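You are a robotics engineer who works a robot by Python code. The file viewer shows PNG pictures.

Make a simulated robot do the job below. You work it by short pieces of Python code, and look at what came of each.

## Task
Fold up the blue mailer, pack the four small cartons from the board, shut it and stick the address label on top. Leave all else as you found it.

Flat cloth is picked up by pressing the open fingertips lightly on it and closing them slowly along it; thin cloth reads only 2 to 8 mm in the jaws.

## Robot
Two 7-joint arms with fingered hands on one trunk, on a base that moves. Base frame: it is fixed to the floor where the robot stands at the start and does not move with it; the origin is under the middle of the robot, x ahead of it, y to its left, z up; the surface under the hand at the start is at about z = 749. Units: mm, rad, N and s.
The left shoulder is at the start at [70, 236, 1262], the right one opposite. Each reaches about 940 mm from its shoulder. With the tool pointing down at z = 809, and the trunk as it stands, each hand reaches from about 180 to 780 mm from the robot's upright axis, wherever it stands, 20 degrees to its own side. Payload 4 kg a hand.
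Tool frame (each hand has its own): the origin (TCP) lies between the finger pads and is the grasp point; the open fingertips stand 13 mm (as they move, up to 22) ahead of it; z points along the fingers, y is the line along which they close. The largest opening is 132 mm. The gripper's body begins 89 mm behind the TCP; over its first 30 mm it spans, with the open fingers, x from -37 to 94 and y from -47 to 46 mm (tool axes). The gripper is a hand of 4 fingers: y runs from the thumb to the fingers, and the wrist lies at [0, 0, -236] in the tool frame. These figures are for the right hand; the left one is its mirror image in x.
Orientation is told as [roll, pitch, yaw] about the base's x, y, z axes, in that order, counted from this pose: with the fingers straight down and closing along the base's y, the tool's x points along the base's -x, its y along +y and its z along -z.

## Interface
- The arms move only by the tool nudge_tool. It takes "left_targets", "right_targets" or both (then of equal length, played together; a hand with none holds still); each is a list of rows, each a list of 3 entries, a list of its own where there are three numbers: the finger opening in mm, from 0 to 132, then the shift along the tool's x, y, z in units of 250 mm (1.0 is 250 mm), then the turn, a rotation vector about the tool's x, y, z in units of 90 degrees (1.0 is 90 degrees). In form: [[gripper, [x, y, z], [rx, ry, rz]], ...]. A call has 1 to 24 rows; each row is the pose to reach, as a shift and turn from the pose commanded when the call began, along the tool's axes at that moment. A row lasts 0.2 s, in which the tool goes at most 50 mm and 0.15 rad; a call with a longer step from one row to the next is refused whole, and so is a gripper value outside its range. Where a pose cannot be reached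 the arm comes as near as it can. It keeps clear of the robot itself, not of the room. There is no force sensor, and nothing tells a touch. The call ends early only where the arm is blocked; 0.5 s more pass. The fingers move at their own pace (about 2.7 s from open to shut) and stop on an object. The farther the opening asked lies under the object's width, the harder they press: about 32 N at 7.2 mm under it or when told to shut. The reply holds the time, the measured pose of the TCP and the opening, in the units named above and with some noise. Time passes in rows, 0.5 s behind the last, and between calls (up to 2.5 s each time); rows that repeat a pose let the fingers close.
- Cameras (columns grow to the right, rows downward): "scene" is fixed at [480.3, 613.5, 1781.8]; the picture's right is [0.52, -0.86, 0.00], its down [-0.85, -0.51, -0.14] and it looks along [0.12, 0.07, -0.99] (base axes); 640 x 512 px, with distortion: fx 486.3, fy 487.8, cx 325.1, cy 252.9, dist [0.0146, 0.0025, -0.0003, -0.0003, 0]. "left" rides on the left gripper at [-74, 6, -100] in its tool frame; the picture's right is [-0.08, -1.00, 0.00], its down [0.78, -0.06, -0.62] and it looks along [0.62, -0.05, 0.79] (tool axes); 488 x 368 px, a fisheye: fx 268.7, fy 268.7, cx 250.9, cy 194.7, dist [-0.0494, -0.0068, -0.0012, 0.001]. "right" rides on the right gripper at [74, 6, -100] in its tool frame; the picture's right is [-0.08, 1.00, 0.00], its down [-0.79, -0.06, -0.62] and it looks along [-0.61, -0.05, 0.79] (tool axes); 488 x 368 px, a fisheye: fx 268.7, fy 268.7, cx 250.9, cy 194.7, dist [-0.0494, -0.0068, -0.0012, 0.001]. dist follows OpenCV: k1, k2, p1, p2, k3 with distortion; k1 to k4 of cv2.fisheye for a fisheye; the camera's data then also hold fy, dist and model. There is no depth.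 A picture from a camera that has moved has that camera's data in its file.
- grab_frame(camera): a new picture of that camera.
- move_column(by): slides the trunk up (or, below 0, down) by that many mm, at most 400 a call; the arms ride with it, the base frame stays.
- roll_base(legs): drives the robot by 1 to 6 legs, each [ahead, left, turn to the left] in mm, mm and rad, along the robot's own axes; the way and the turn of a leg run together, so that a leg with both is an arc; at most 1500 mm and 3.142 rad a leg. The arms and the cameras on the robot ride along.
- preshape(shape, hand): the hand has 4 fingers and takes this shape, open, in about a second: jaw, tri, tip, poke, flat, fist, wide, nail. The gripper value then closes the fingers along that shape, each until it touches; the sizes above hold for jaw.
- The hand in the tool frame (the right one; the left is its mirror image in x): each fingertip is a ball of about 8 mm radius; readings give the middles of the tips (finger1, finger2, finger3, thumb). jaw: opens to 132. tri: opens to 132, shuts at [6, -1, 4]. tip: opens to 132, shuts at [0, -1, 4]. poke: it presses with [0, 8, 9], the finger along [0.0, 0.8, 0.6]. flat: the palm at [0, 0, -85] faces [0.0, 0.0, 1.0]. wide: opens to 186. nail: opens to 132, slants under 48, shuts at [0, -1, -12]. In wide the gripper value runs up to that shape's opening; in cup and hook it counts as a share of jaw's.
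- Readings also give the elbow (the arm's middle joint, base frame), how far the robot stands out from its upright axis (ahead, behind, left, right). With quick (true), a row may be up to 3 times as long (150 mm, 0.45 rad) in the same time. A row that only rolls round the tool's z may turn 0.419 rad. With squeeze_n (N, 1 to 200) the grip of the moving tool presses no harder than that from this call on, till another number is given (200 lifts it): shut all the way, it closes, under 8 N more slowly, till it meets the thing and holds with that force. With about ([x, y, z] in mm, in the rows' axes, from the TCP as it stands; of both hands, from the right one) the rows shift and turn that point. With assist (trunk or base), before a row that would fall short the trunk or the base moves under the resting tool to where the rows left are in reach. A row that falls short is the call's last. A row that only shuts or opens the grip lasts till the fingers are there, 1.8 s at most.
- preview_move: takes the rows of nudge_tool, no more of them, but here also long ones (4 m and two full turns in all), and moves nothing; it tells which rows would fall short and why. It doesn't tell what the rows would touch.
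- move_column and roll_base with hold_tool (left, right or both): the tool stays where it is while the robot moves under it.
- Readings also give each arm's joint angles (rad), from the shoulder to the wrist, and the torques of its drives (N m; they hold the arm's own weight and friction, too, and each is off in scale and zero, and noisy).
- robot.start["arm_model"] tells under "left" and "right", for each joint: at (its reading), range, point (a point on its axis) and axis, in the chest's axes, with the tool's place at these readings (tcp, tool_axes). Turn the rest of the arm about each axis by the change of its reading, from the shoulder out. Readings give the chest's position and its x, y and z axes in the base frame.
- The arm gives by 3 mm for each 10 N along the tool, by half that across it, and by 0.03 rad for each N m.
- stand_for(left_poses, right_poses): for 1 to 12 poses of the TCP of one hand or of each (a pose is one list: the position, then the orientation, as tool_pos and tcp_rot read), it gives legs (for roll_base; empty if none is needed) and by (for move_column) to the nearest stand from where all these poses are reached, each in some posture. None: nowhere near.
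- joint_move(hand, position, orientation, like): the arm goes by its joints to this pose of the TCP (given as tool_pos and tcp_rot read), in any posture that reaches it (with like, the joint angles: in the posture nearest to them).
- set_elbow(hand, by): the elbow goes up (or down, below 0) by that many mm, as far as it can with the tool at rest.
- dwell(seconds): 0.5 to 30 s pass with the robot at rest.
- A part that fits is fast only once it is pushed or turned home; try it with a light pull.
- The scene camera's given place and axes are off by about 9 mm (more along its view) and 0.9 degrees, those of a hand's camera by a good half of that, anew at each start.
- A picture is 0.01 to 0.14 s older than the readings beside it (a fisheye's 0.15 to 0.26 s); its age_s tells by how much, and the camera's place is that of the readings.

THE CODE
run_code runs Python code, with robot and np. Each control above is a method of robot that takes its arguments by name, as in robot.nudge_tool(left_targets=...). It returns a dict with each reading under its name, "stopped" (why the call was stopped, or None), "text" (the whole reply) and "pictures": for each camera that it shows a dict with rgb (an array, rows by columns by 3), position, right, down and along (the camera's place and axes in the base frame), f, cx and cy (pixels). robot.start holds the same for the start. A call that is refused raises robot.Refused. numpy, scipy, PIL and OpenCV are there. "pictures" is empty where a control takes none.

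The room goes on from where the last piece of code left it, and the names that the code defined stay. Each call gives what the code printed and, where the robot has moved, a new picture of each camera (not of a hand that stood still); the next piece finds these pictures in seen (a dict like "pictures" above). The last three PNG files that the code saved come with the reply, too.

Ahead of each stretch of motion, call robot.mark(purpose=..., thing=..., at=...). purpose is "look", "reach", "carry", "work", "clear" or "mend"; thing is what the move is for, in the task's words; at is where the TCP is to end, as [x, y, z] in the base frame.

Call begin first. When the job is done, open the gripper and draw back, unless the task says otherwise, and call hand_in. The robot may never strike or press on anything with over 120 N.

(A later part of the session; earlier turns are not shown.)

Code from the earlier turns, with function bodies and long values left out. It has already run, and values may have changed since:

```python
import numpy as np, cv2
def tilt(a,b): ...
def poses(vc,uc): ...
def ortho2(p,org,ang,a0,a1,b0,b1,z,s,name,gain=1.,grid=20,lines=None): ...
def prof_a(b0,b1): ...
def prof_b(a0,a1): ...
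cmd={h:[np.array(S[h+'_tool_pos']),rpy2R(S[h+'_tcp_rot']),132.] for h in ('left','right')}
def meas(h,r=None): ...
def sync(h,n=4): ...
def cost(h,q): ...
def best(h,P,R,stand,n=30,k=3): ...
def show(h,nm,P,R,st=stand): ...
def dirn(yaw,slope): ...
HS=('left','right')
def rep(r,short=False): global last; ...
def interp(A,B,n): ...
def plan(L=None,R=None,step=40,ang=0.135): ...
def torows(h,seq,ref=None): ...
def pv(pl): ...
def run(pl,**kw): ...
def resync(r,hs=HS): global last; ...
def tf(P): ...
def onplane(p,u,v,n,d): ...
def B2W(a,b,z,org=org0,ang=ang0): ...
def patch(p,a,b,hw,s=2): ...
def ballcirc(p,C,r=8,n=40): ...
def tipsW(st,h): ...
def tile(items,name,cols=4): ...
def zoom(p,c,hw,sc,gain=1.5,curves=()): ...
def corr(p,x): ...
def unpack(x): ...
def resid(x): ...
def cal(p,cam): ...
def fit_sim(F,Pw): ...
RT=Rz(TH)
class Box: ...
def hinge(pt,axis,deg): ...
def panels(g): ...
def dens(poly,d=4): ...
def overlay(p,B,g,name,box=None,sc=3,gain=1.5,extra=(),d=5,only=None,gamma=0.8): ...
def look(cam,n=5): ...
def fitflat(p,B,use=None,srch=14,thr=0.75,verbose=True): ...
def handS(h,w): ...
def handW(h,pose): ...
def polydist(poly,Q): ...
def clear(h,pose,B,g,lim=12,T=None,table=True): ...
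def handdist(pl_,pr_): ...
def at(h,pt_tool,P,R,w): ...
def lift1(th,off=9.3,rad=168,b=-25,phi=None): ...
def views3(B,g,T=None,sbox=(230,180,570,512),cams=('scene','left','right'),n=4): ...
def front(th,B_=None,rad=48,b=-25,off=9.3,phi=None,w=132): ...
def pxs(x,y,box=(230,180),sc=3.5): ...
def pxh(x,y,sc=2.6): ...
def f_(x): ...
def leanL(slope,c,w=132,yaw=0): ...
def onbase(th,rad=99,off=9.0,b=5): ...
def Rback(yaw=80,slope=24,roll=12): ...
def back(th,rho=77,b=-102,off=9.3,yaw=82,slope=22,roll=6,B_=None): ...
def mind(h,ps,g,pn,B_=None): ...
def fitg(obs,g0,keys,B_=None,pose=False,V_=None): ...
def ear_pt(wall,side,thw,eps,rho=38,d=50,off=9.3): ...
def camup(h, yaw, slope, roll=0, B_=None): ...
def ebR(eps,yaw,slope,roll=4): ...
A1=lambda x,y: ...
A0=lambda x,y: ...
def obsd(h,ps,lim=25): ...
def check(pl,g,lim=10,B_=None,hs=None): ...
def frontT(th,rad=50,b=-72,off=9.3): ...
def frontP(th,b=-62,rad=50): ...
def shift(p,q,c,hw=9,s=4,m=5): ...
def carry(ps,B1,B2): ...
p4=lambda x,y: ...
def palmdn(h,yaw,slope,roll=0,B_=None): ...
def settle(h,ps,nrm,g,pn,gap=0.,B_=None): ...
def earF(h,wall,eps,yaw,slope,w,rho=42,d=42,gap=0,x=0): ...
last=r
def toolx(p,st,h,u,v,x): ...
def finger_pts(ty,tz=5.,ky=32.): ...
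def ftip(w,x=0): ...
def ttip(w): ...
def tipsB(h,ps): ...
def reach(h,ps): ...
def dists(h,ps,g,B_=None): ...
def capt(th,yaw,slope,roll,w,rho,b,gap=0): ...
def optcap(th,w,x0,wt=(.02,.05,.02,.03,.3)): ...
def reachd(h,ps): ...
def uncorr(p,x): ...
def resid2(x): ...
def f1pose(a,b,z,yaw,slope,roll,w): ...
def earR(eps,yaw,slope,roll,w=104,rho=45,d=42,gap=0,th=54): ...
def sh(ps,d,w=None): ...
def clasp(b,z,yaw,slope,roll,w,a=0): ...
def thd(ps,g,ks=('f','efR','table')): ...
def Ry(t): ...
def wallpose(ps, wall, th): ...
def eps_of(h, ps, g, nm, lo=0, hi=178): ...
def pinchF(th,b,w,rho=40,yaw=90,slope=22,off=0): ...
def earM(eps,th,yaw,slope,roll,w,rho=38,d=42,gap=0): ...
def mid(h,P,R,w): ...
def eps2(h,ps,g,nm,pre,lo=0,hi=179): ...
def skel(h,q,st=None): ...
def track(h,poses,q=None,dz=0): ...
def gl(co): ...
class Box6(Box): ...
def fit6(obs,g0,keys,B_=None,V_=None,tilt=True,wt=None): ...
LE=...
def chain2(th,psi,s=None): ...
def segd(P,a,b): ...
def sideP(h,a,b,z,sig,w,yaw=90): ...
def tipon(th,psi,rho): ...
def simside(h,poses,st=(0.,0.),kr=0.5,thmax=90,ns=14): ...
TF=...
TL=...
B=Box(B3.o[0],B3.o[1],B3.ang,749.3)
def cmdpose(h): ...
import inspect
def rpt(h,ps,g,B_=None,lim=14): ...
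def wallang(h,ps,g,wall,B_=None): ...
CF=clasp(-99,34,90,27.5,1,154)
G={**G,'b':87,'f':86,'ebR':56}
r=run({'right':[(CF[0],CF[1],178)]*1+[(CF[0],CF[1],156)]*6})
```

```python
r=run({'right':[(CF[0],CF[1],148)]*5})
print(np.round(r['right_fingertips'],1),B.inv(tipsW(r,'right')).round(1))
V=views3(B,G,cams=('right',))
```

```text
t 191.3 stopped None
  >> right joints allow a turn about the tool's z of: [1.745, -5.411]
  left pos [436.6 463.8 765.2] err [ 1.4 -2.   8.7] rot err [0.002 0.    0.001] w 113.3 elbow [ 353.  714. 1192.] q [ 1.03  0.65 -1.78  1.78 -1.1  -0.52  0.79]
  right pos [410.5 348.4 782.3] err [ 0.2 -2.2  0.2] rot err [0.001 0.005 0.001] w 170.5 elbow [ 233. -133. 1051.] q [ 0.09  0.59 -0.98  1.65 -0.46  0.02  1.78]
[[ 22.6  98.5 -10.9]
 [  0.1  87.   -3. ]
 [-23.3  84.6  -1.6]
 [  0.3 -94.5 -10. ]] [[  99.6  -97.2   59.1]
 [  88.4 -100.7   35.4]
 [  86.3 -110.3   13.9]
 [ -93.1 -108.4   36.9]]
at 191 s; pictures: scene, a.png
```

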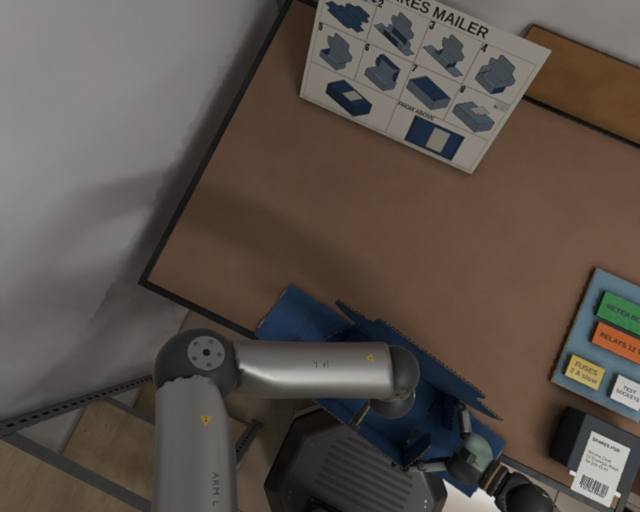

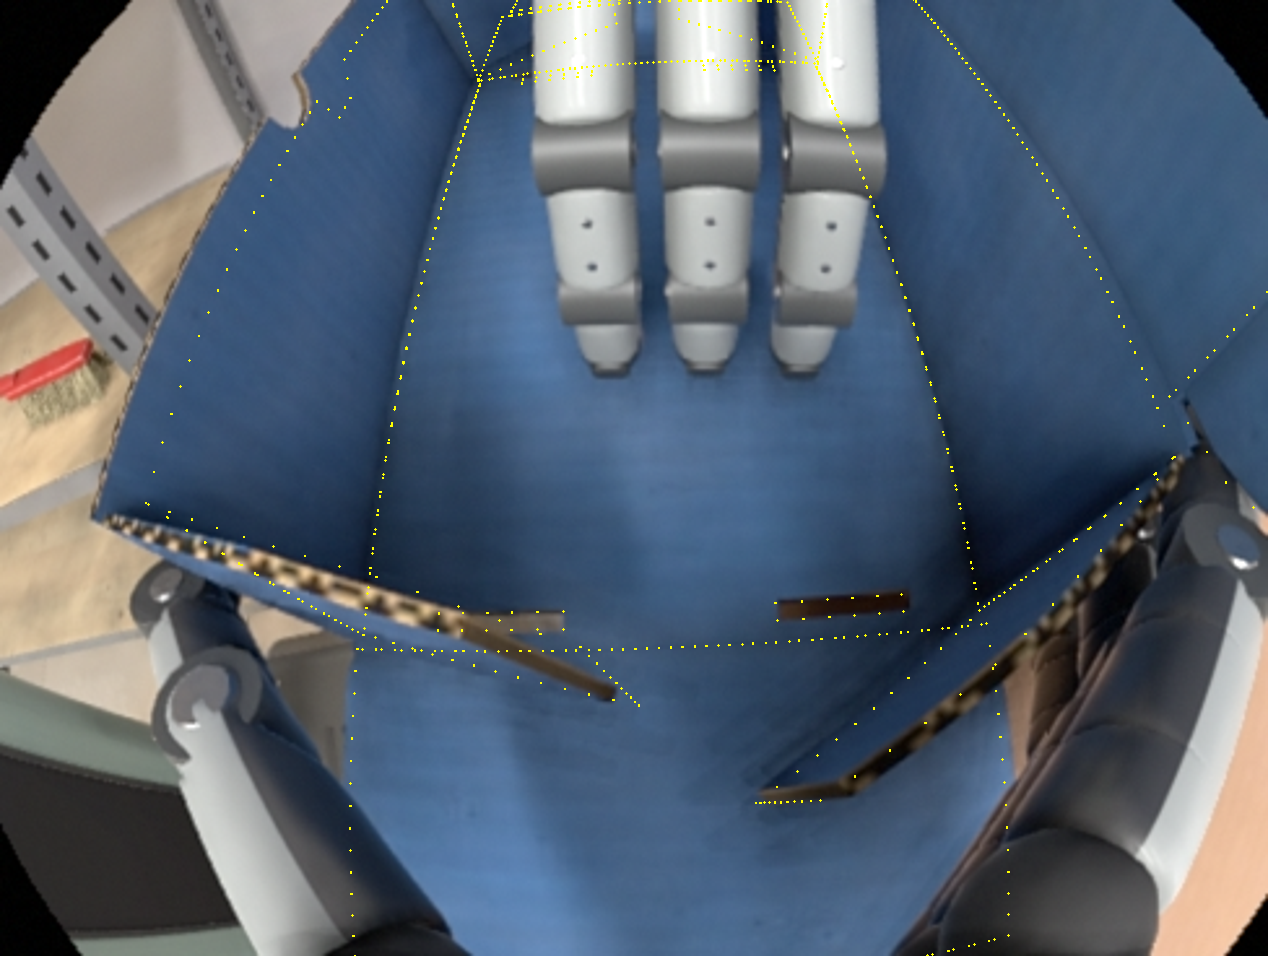

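```python
C1=sh(CF,[0,4,-3]); C2=sh(CF,[0,7,0]); C3=sh(CF,[0,8,-3])
print(rpt('right',(C3[0],C3[1],160),{**G,'b':87,'f':85}))
r=run({'right':[(C1[0],C1[1],173),(C2[0],C2[1],173),(C3[0],C3[1],173)]+[(C3[0],C3[1],152)]*7})
print(np.round(r['right_fingertips'],1),B.inv(tipsW(r,'right')).round(1))
V=views3(B,G,cams=('right',))
```

```text
f1/b:-11 f1/ebR:-10 th/efR:-8 th/f:-7 f1/l:-2 f1/wR:1 f3tip/table:4 f3/oR:11 f3/base:11
t 193.5 stopped None
  >> right joints allow a turn about the tool's z of: [1.745, -5.585]
  left pos [436.6 463.9 765. ] err [ 1.4 -1.9  8.5] rot err [ 0.001  0.006 -0.   ] w 113.4 elbow [ 353.  714. 1192.] q [ 1.03  0.65 -1.78  1.78 -1.1  -0.52  0.79]
  right pos [411.2 355.  778.8] err [ 0.  -3.6 -0.3] rot err [0.003 0.002 0.002] w 174.7 elbow [ 236. -127. 1050.] q [ 0.09  0.57 -0.98  1.63 -0.46  0.02  1.77]
[[ 2.28e+01  1.01e+02 -1.23e+01]
 [-1.00e-01  8.75e+01 -5.00e+00]
 [-2.32e+01  8.64e+01 -2.70e+00]
 [ 4.00e-01 -9.63e+01 -1.20e+01]] [[ 102.   -91.6   56.7]
 [  88.9  -95.8   32.9]
 [  88.2 -104.4   11.3]
 [ -94.9 -103.7   34.1]]
at 194 s; pictures: scene, right, a.png
```

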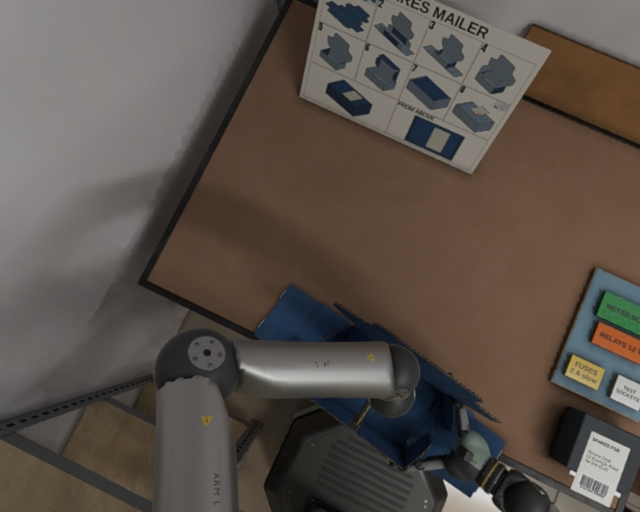

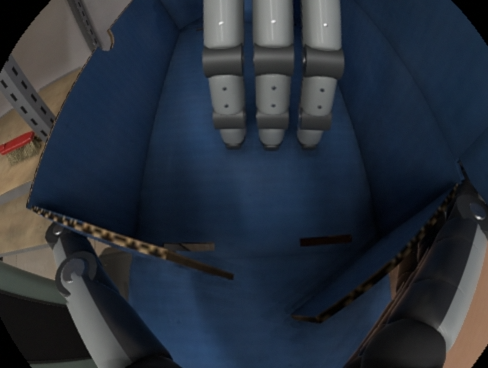

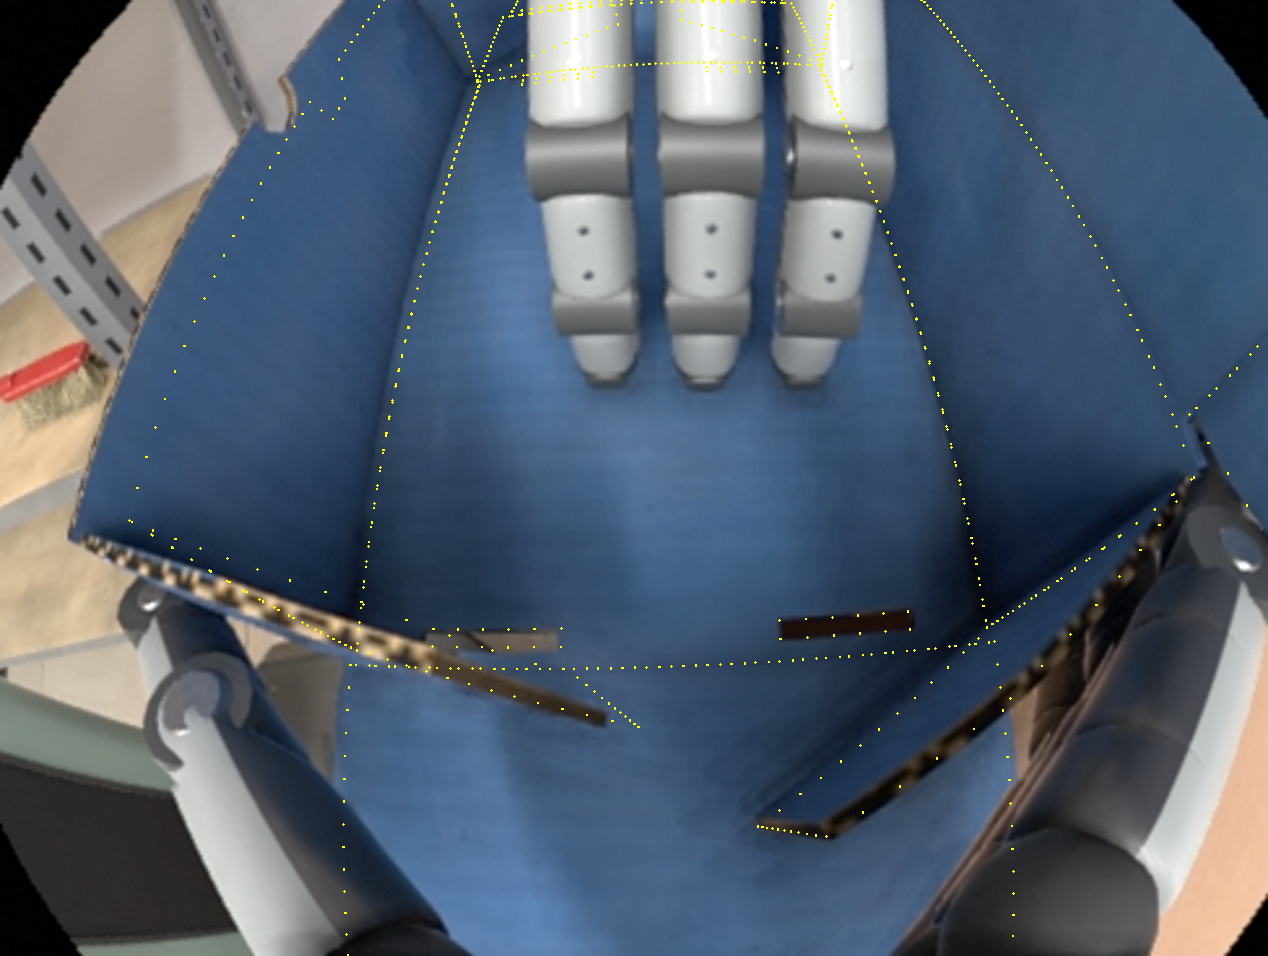

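```python
C4=sh(CF,[1,11,2]); C5=sh(CF,[2,14,-3]); C6=sh(CF,[2,16,1]); C7=sh(CF,[2,15,-2])
print(rpt('right',(C7[0],C7[1],172),{**G,'b':88,'f':86}),handdist((*meas('left'),114),C7))
r=run({'right':[(c[0],c[1],152) for c in (C4,C5,C6,C7)]})
print(np.round(r['right_fingertips'],1),B.inv(tipsW(r,'right')).round(1))
V=views3(B,G,cams=('scene','left','right'))
```

```text
th/f:-10 f1/b:-10 th/efR:-10 f1/ebR:-9 f1/l:-7 f1/wR:-4 f3tip/table:8 ('f3', 'f1tip', 42)
t 194.8 stopped None
  >> right joints allow a turn about the tool's z of: [1.745, -5.585]
  left pos [436.9 465.6 765.1] err [ 1.7 -0.2  8.6] rot err [-0.002  0.008 -0.003] w 113.3 elbow [ 353.  713. 1192.] q [ 1.03  0.66 -1.78  1.77 -1.1  -0.51  0.78]
  right pos [412.6 357.7 779.9] err [-1.3 -7.7 -0.2] rot err [0.006 0.004 0.009] w 175.2 elbow [ 242. -124. 1053.] q [ 0.12  0.57 -1.    1.62 -0.45  0.02  1.78]
[[ 2.28e+01  1.01e+02 -1.23e+01]
 [-1.00e-01  8.75e+01 -5.00e+00]
 [-2.32e+01  8.64e+01 -2.70e+00]
 [ 6.00e-01 -9.86e+01 -1.25e+01]] [[ 103.2  -88.2   57.7]
 [  90.   -92.4   33.8]
 [  89.3 -100.9   12.2]
 [ -96.  -101.9   35.7]]
at 195 s; pictures: scene, right, a.png, b.png, c.png
```

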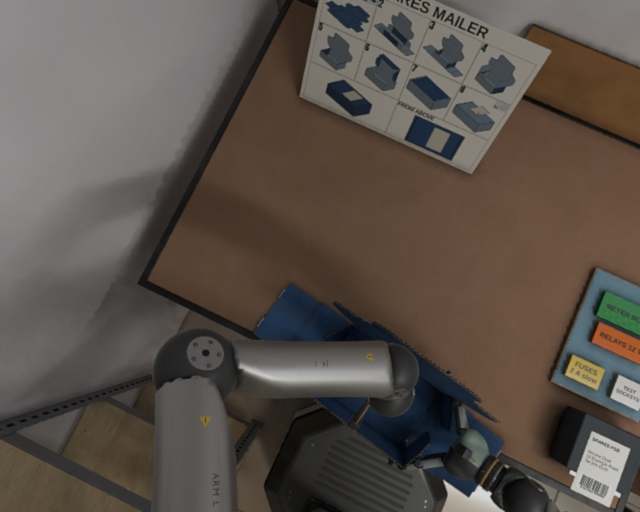

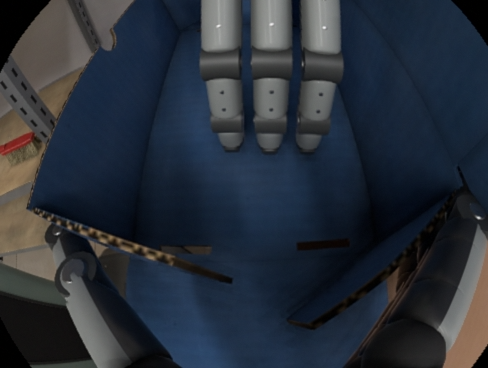

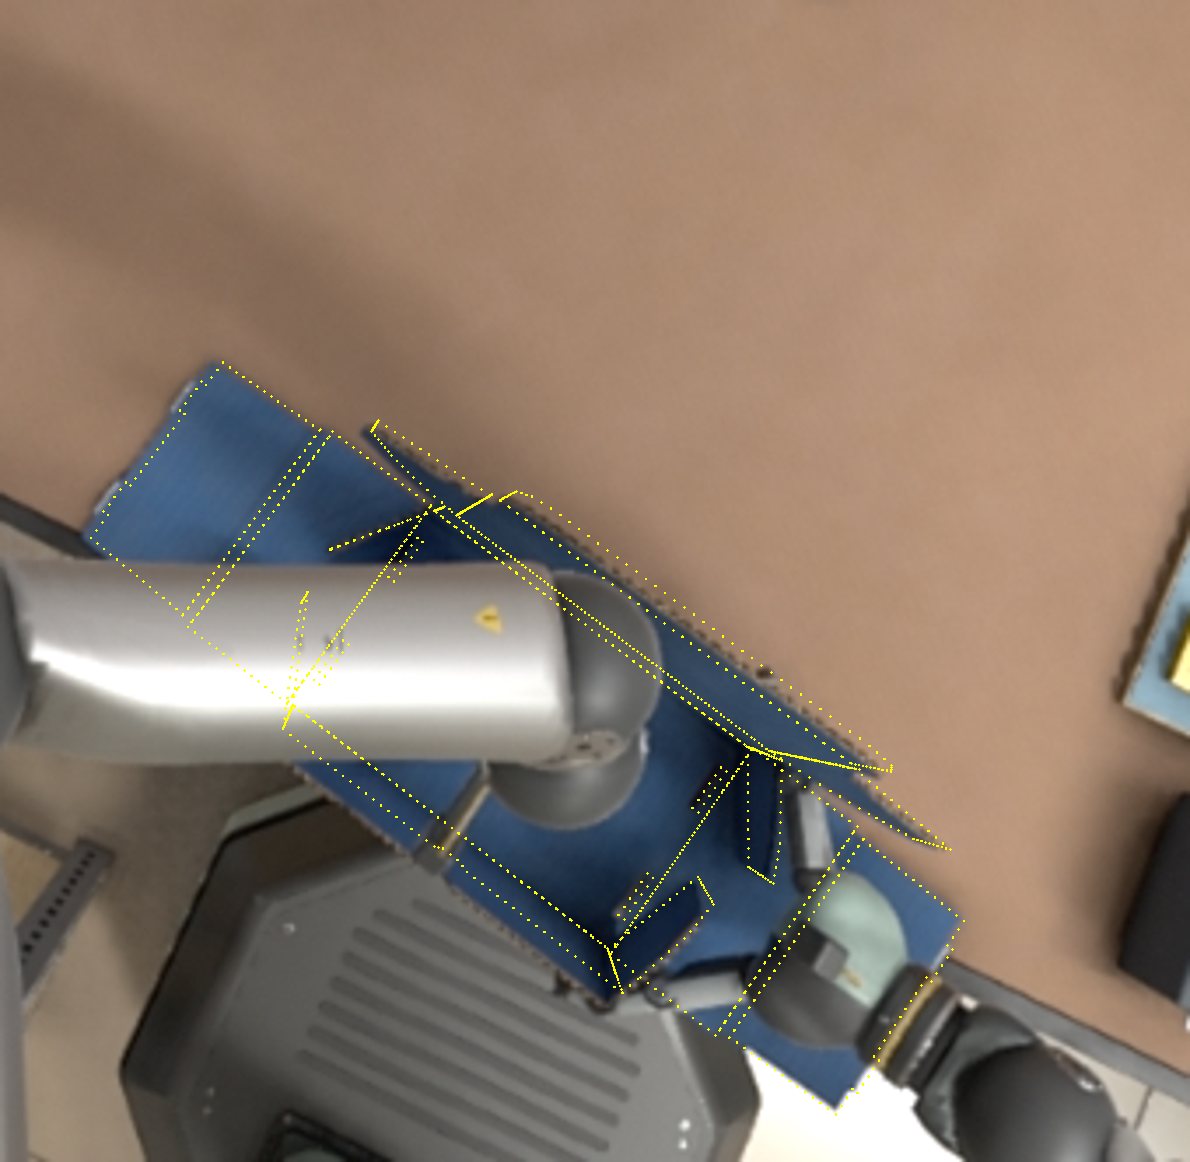

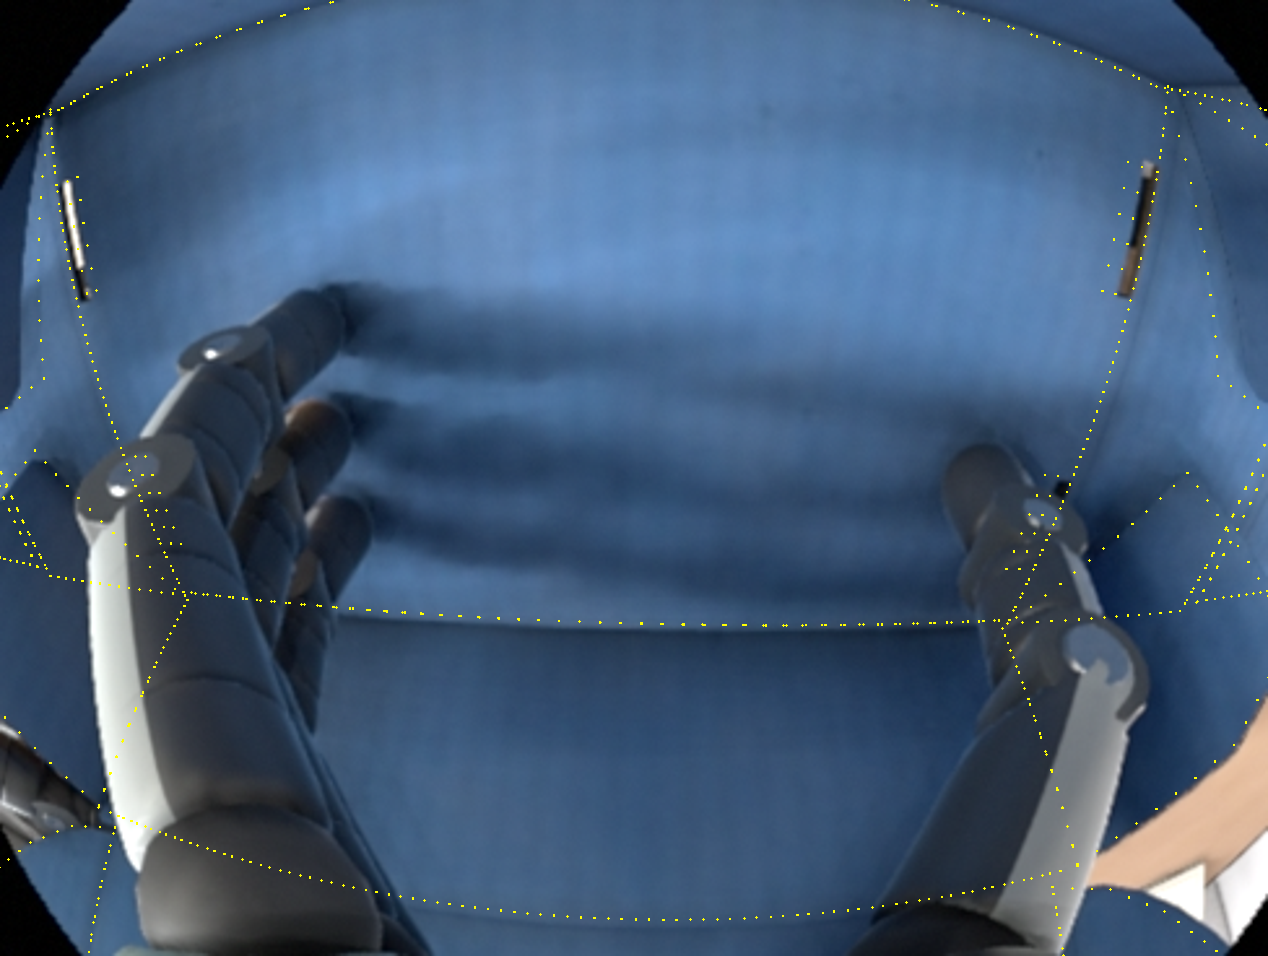

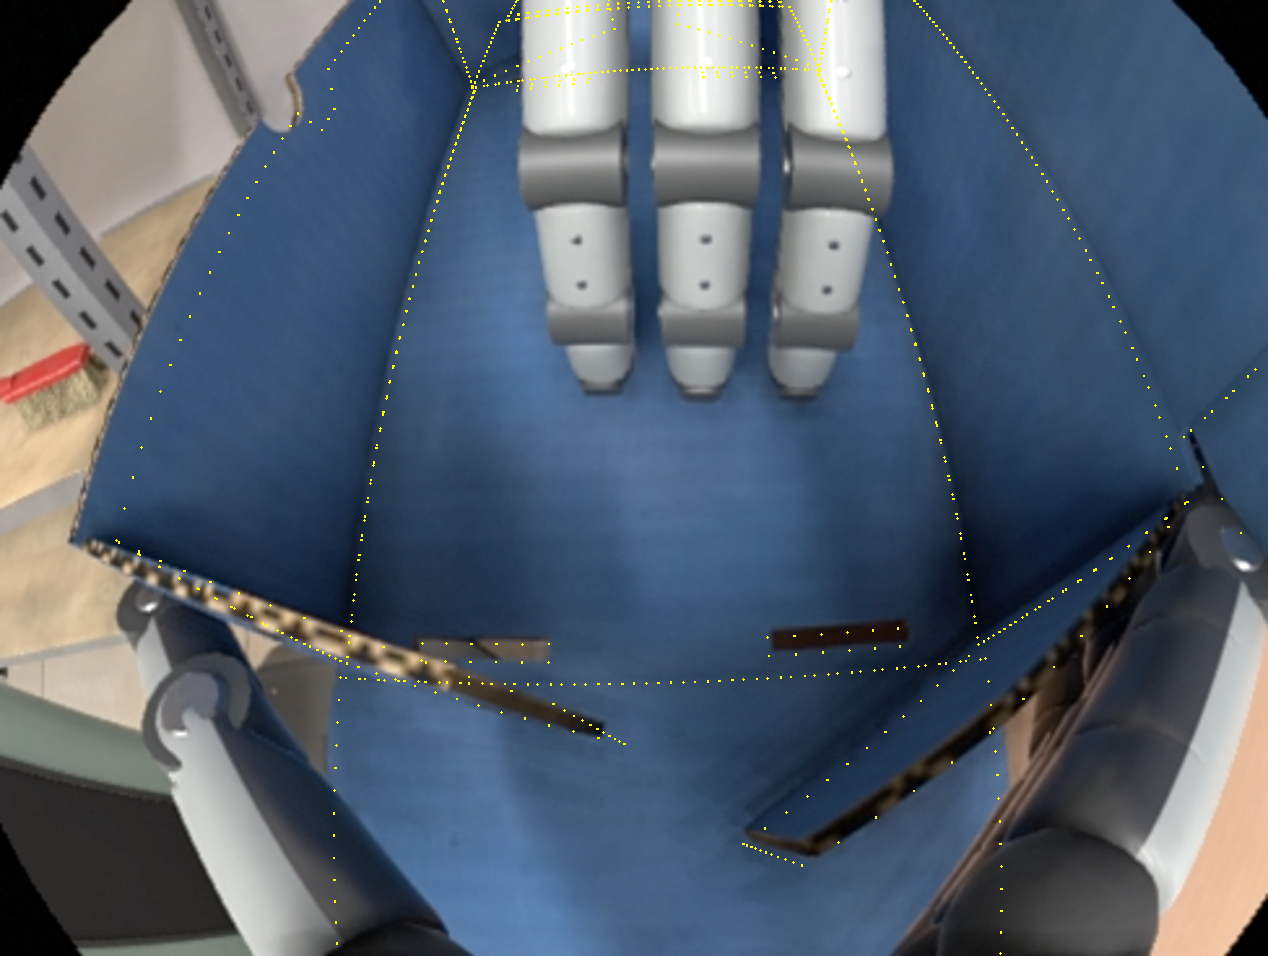

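```python
ob=[('right','slot0R',None,pxh(840,636)),('right','slot1R',None,pxh(484,650)),('right','f',7,pxh(78,540)),('right','b',3,pxh(1200,484)),
    ('right','ebR',1,pxh(748,828)),('right','ebR',2,pxh(816,850)),('right','efR',1,pxh(602,728)),('right','efR',2,pxh(447,678)),
    ('scene','iL',0,pxs(186,612)),('scene','iL',2,pxs(219,361)),('scene','iL',11,pxs(84,536)),('scene','iR',2,pxs(960,918)),('scene','iR',11,pxs(835,1108))]
ob.pop(8)
G2,B2=fit6(ob,G,['f','b','ebR','efR'],tilt=False)
print((RT.T@B2.o).round(1),np.degrees(np.arctan2(*(RT.T@B2.R)[[1,0],0])).round(2))
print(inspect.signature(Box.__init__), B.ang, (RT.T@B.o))
print(TL); print(TF); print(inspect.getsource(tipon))
```

```text
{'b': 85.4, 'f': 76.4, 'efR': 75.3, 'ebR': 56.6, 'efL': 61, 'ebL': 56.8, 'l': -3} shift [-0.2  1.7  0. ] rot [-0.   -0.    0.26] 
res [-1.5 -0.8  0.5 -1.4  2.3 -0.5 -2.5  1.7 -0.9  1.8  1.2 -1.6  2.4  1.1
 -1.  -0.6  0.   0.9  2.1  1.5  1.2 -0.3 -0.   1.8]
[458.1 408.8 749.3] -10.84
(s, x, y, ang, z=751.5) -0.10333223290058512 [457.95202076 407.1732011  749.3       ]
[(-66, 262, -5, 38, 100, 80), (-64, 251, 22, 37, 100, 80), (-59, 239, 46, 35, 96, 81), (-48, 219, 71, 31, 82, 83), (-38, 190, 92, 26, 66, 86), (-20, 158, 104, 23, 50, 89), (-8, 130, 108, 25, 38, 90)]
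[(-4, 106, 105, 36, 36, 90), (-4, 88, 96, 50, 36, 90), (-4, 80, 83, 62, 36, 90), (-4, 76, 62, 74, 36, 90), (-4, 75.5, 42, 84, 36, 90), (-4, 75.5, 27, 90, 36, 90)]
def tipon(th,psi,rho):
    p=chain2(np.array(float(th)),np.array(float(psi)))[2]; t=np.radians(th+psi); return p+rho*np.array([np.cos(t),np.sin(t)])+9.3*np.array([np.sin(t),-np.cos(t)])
at 195 s; pictures: none, as the robot has not moved
```

```python
Bprev=B; B=Box(B2.o[0],B2.o[1],np.arctan2(B2.R[1,0],B2.R[0,0]),749.3); G=G2
C8=(CF[0]+Bprev.R@np.array([2,6,-2.]),CF[1],161)
r=run({'right':[C8]*6})
print(np.round(r['right_fingertips'],1),B.inv(tipsW(r,'right')).round(1))
V=views3(B,G,cams=('right',))
```

```text
t 196.1 stopped None
  >> right joints allow a turn about the tool's z of: [1.745, -5.585]
  left pos [437.2 466.4 765.1] err [2.  0.6 8.6] rot err [-0.     0.008 -0.003] w 113.8 elbow [ 354.  714. 1196.] q [ 1.03  0.65 -1.78  1.78 -1.1  -0.51  0.78]
  right pos [412.  355.5 780.8] err [-1.  -0.9  0.7] rot err [-0.     0.005  0.009] w 172.3 elbow [ 238. -128. 1052.] q [ 0.11  0.58 -1.    1.63 -0.45  0.02  1.78]
[[ 23.2  99.7 -10.9]
 [ -0.2  88.2  -3.9]
 [-23.2  86.4  -2.7]
 [  0.  -97.  -11.9]] [[ 101.3  -91.    58.2]
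 [  90.1  -95.8   34.1]
 [  88.6 -105.4   13.1]
 [ -95.  -105.    36. ]]
at 196 s; pictures: scene, a.png
```

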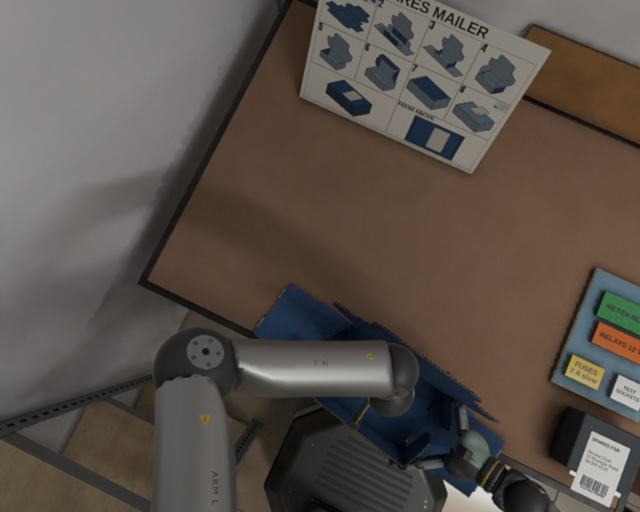

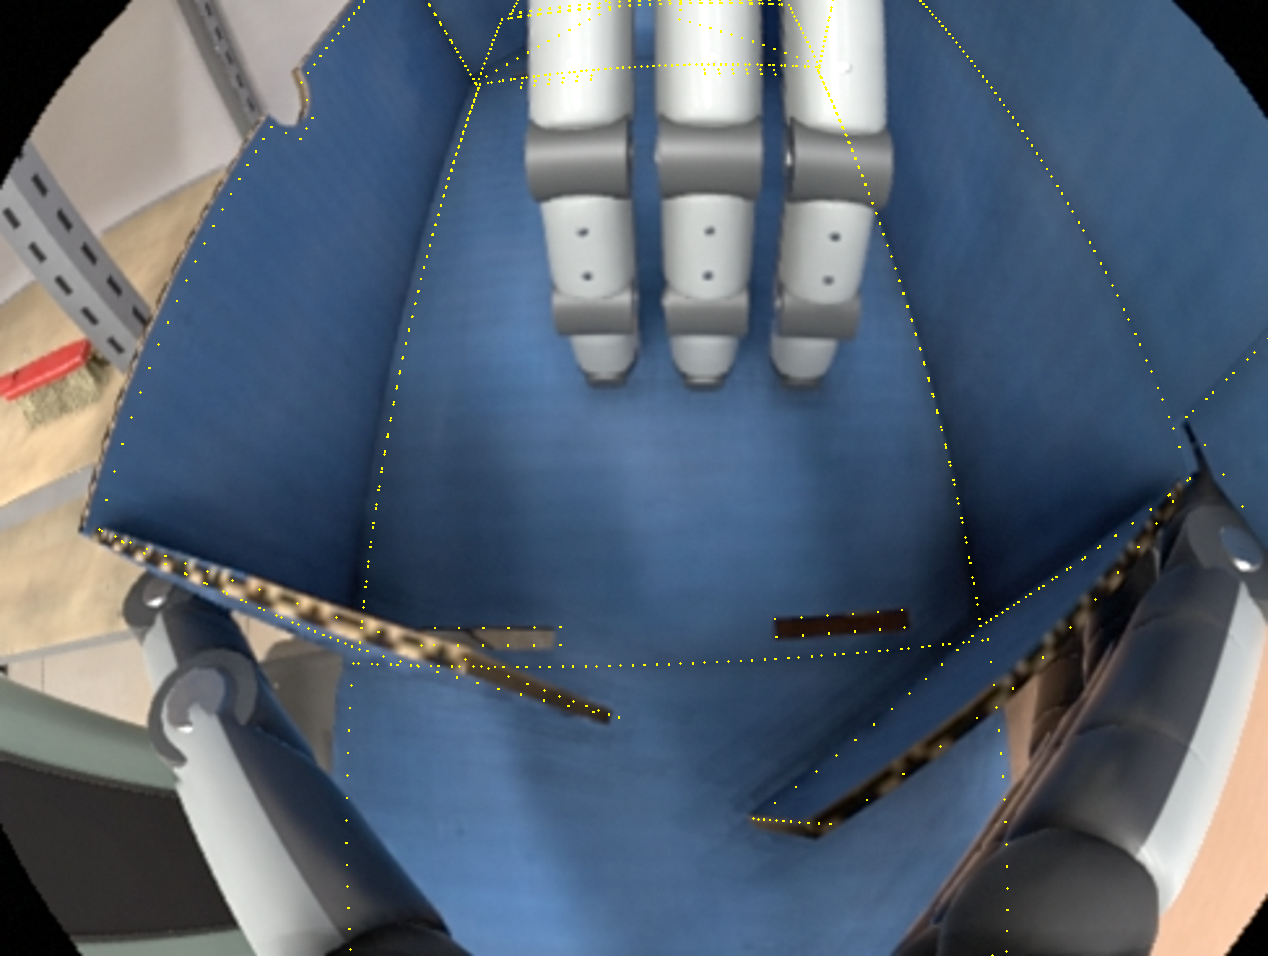

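```python
def BT(v,u,deg): 
    o=RT@np.array([v,u,0.]); return Box(o[0],o[1],np.radians(deg)+np.arctan2(RT[1,0],RT[0,0]),749.3)
Bn=BT(466,386,2); print((RT.T@Bn.o).round(1))
G={**G,'f':78,'b':86}
Lc=(np.r_[meas('left')[0][:2],757.5],cmd['left'][1],114)
Ln=carry(Lc,B,Bn); Rn_=carry(tuple(cmd['right']),B,Bn)
pl=plan(L=[Ln],R=[Rn_],step=8,ang=0.035)
n=len(pl['left'])
# exact rigid motion about the box centre
a0,a1=B.ang,Bn.ang; pl={'left':[],'right':[]}
for s in (1-np.cos(np.linspace(0,np.pi,10)[1:]))/2:
    o=B.o+(Bn.o-B.o)*s; Bi=Box(o[0],o[1],a0+(a1-a0)*s,749.3)
    pl['left'].append(carry(Lc,B,Bi)); pl['right'].append(carry(tuple(cmd['right']),B,Bi))
    print(round(s,2),obsd('right',pl['right'][-1],40))
pv(pl)
for h in HS: q,e,s=track(h,pl[h])[-1]; print(h,q.round(2),e,s.round())
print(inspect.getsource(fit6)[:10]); print(LE if len(str(LE))<1500 else len(LE))
```

```text
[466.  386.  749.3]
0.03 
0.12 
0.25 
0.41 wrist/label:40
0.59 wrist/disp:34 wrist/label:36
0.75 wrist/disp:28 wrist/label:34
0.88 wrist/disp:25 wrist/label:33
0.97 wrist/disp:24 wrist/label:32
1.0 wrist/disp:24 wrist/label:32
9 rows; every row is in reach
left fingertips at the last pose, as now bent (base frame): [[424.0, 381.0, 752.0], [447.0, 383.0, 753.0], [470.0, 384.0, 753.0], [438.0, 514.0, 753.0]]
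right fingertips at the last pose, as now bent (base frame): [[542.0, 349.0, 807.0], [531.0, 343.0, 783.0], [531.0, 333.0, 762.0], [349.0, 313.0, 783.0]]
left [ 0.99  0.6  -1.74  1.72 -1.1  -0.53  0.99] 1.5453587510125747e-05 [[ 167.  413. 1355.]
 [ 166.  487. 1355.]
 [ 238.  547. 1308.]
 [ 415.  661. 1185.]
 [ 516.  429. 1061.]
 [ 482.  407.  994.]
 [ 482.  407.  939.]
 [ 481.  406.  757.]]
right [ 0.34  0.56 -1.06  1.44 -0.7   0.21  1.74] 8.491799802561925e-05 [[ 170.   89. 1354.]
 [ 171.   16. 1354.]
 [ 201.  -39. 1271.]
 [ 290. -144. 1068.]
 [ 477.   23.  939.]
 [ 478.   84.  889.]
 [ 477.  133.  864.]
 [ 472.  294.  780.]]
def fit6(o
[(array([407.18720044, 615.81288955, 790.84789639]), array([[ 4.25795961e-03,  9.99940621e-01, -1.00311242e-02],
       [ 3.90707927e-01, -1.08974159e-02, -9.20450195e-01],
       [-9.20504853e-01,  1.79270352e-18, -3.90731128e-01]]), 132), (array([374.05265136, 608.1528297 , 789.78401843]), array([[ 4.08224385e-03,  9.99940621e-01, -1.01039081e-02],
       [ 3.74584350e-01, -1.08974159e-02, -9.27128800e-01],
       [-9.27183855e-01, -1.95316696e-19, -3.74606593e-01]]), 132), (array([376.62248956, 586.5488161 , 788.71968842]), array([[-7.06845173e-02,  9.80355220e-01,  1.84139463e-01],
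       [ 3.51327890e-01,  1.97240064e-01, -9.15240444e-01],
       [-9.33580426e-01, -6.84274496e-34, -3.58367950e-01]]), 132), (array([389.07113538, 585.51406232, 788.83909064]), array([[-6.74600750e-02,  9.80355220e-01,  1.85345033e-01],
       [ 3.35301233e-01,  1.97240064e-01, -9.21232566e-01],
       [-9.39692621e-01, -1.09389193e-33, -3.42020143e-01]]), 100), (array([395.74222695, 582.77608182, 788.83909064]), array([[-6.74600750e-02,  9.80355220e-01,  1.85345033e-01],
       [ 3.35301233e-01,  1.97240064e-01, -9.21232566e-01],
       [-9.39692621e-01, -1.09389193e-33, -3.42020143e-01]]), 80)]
at 196 s; pictures: scene
```

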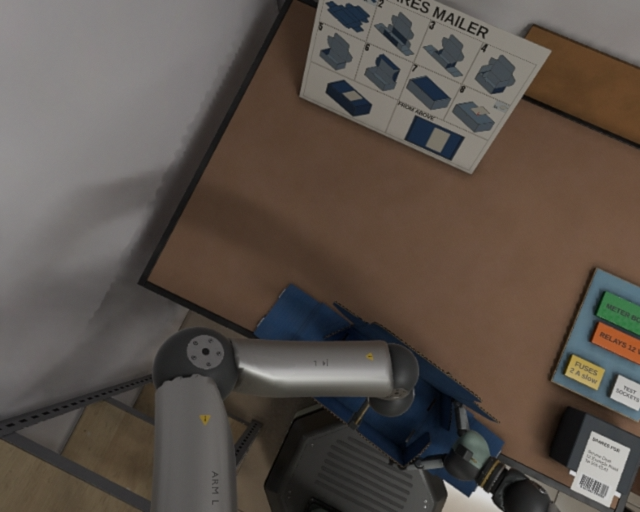

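```python
pl['left']=[(p+[0,0,2.],R,w) for p,R,w in pl['left']]
robot.mark(purpose='carry',thing='blue mailer',at=pl['right'][-1][0].round().tolist())
r=run(pl)
Bprev=B; B=Bn
print(np.round(r['right_fingertips'],1),B.inv(tipsW(r,'right')).round(1))
V=views3(B,G)
```

```text
t 198.4 stopped None
  >> left joints allow a turn about the tool's z of: [4.363, -2.094]
  >> right joints allow a turn about the tool's z of: [1.745, -5.585]
  left pos [445.3 448.7 764.5] err [2.6 0.8 5. ] rot err [-0.004 -0.004 -0.013] w 113.1 elbow [ 357.  700. 1185.] q [ 1.    0.61 -1.73  1.75 -1.13 -0.54  1.  ]
  right pos [442.8 336.1 779.3] err [-0.7  0.8 -0.8] rot err [ 0.002  0.006 -0.007] w 162.7 elbow [ 299. -118. 1068.] q [ 0.32  0.57 -1.04  1.45 -0.7   0.2   1.74]
[[ 23.1  93.5  -7.5]
 [ -0.1  81.5  -0.3]
 [-23.5  78.6   1.9]
 [ -0.4 -91.1  -7.6]] [[  95.4  -87.7   54.9]
 [  83.6  -92.    30.8]
 [  80.9 -100.7    9. ]
 [ -89.   -98.    32.3]]
at 199 s; pictures: scene, right, left, a.png, b.png, c.png
```

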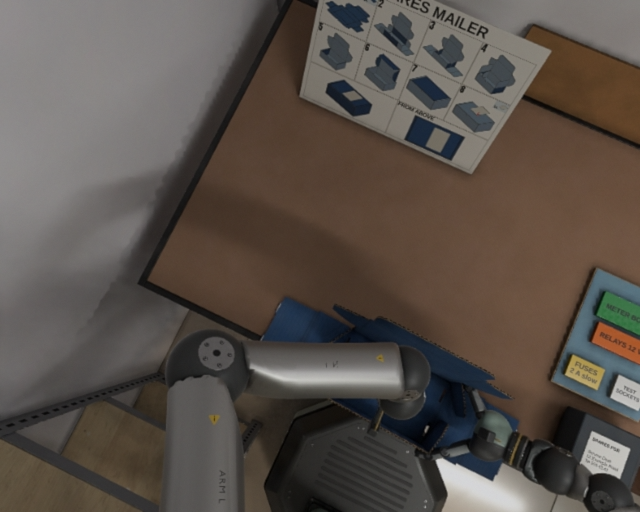

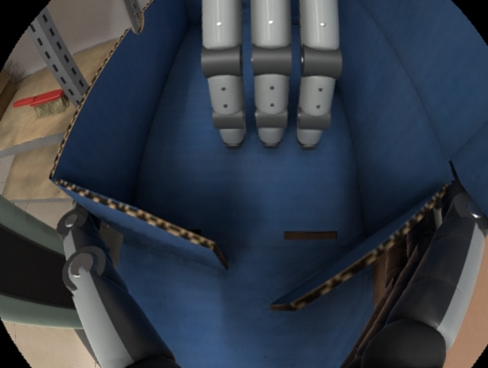

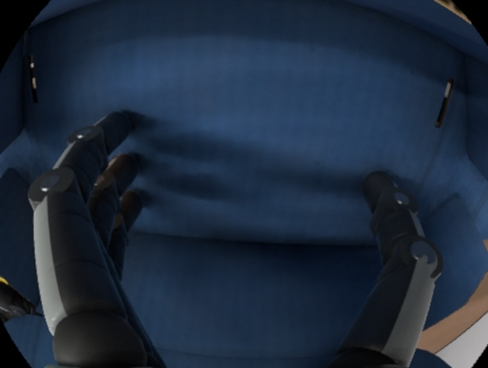

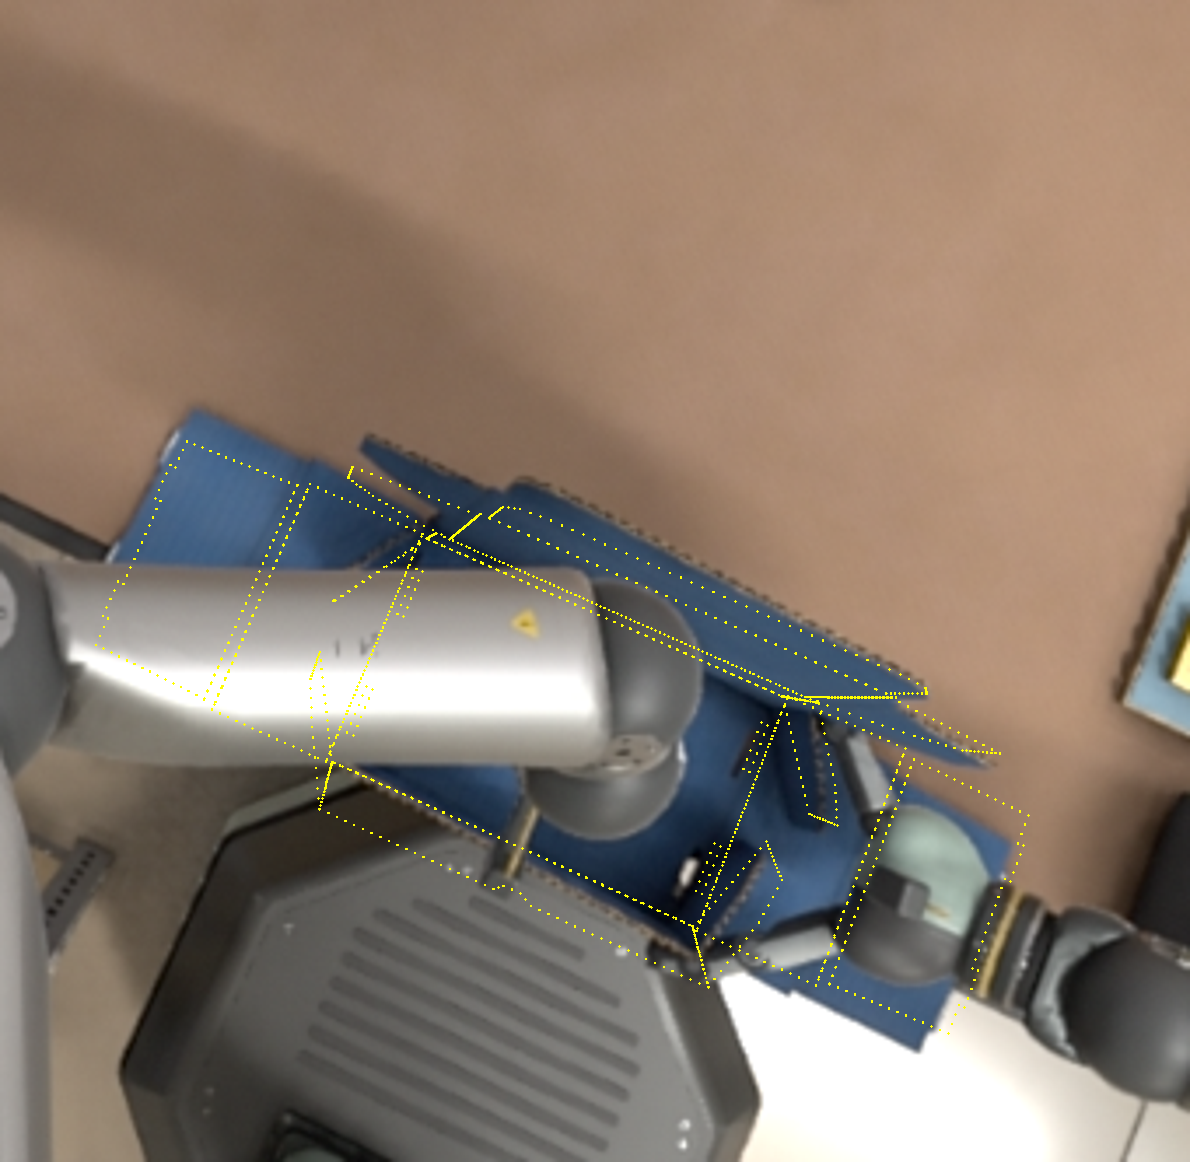

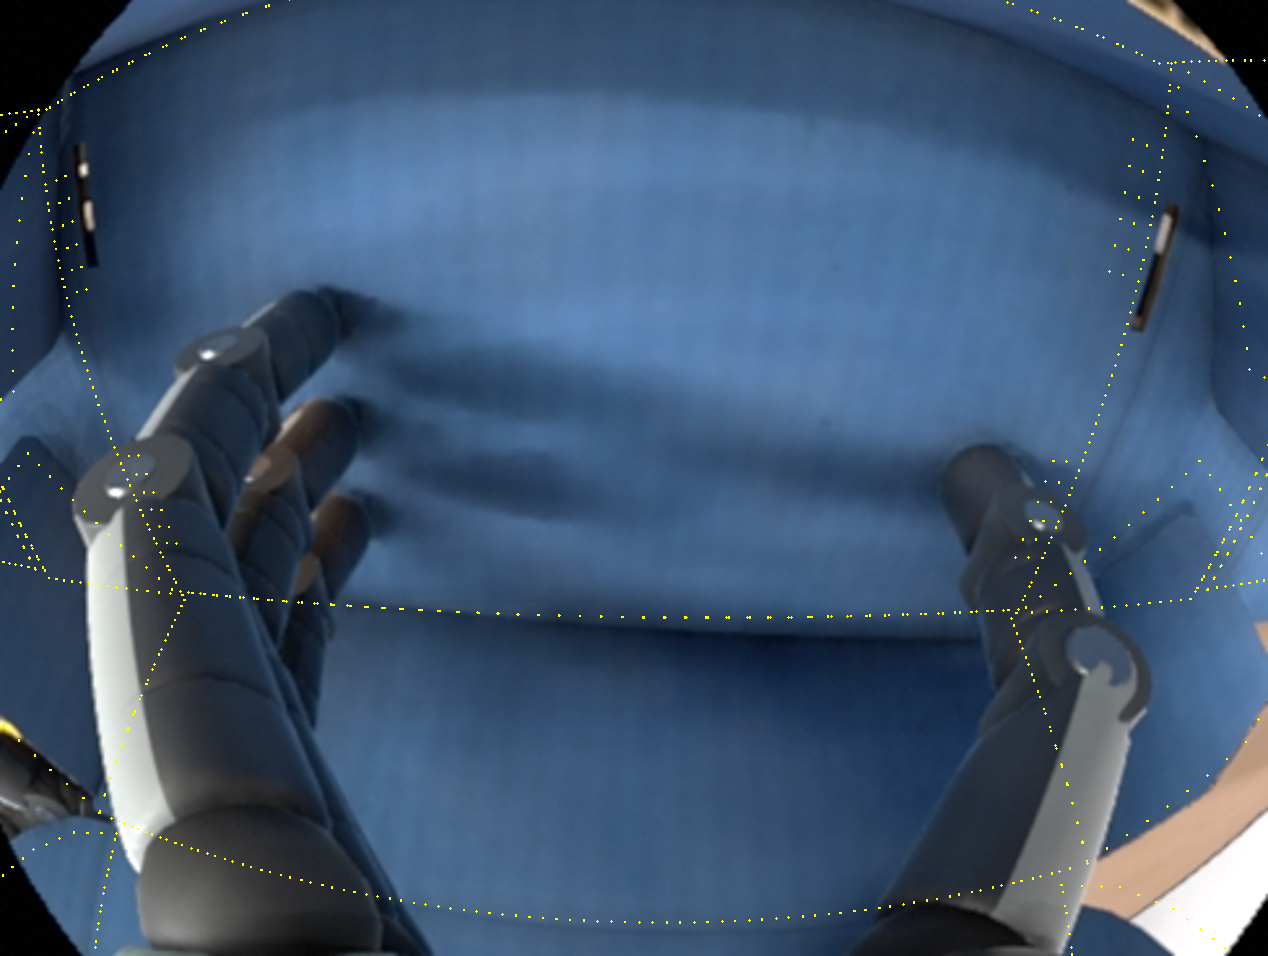

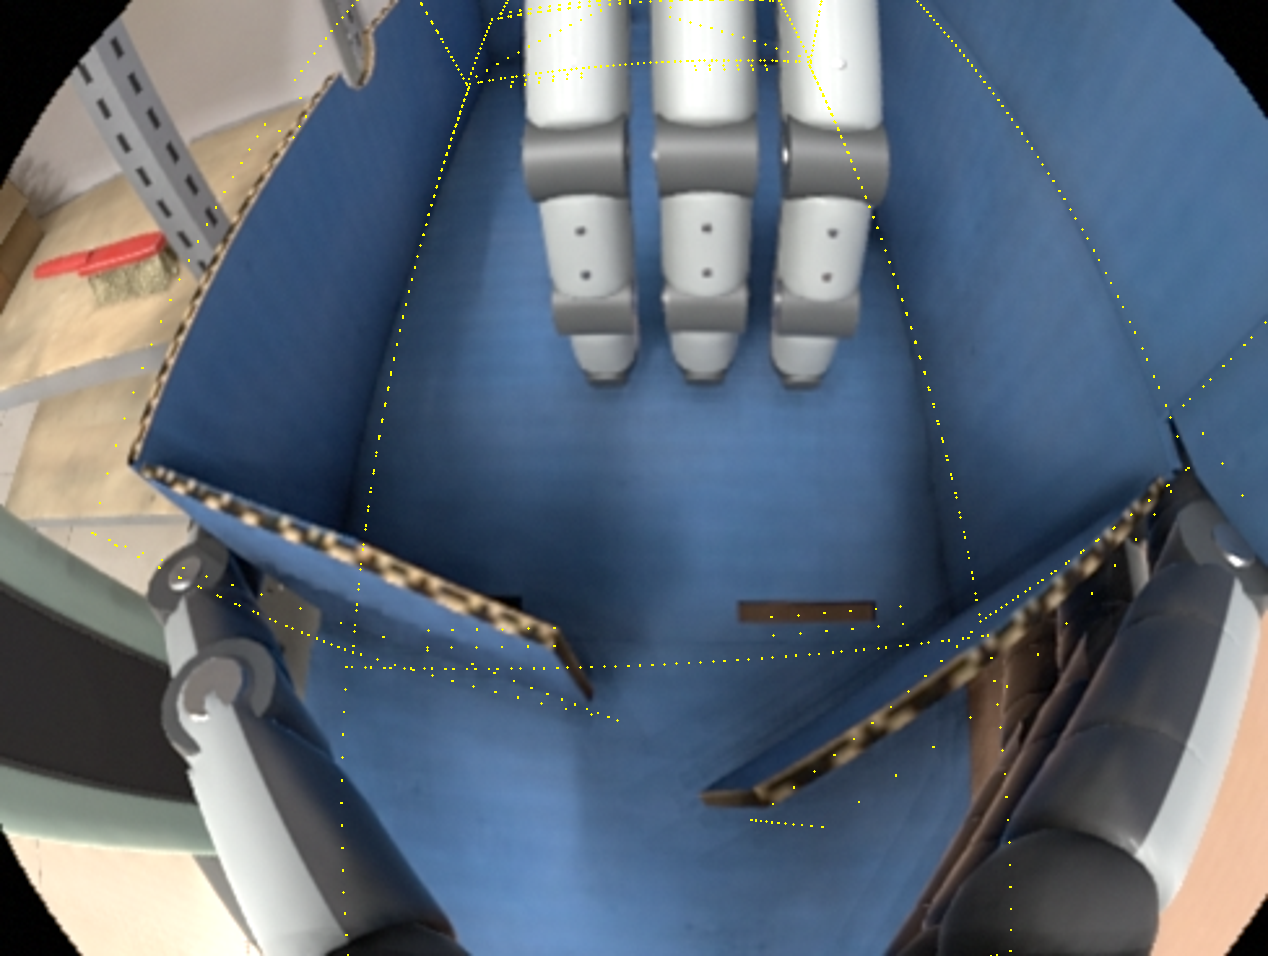

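```python
ob=[('right','slot0R',None,pxh(807,612)),('right','f',7,pxh(135,463)),('right','b',3,pxh(1183,470)),
    ('right','ebR',1,pxh(703,798)),('right','ebR',2,pxh(765,798)),('right','efR',1,pxh(590,695)),('right','efR',2,pxh(555,636)),
    ('scene','iL',1,pxs(314,458)),('scene','iL',2,pxs(196,407)),('scene','iR',2,pxs(1012,842)),('scene','iR',11,pxs(920,1050)),
    ('left','slot1L',None,pxh(1156,268)),('left','slot1R',None,pxh(86,205)),('left','ebL',1,pxh(1187,505)),('scene','wL',5,pxs(368,437))]
ob=[o for o in ob if o[1:3] not in (('iL',1),)]
G2,B2=fit6(ob,G,['f','b','ebR','efR','ebL','l'],tilt=False)
print((RT.T@B2.o).round(1),np.degrees(np.arctan2(*(RT.T@B2.R)[[1,0],0])).round(2))
B=Box(B2.o[0],B2.o[1],np.arctan2(B2.R[1,0],B2.R[0,0]),749.3); G=G2
print(B.inv(tipsW(last,'right')).round(1))
V=views3(B,G)
```

```text
{'b': 83.2, 'f': 90.7, 'efR': 75.6, 'ebR': 56.9, 'efL': 61, 'ebL': 61.2, 'l': 0.6} shift [2.1 5.5 0. ] rot [ 0.    0.   -4.23] 
res [ 0.9 -0.9  2.1 -1.2 -3.3  0.2  0.4 -0.   1.7 -1.2  3.1  1.  -1.4 -0.5
  3.3  0.7  1.8  1.2 -0.3  2.9 -3.6 -2.1  0.3 -1.1  0.8 -0.5  0.6  0.3]
[467.9 391.6 749.3] -2.23
[[ 100.   -86.1   54.9]
 [  88.5  -91.2   30.8]
 [  86.5 -100.1    9. ]
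 [ -83.2 -110.    32.3]]
at 199 s; pictures: a.png, b.png, c.png
```

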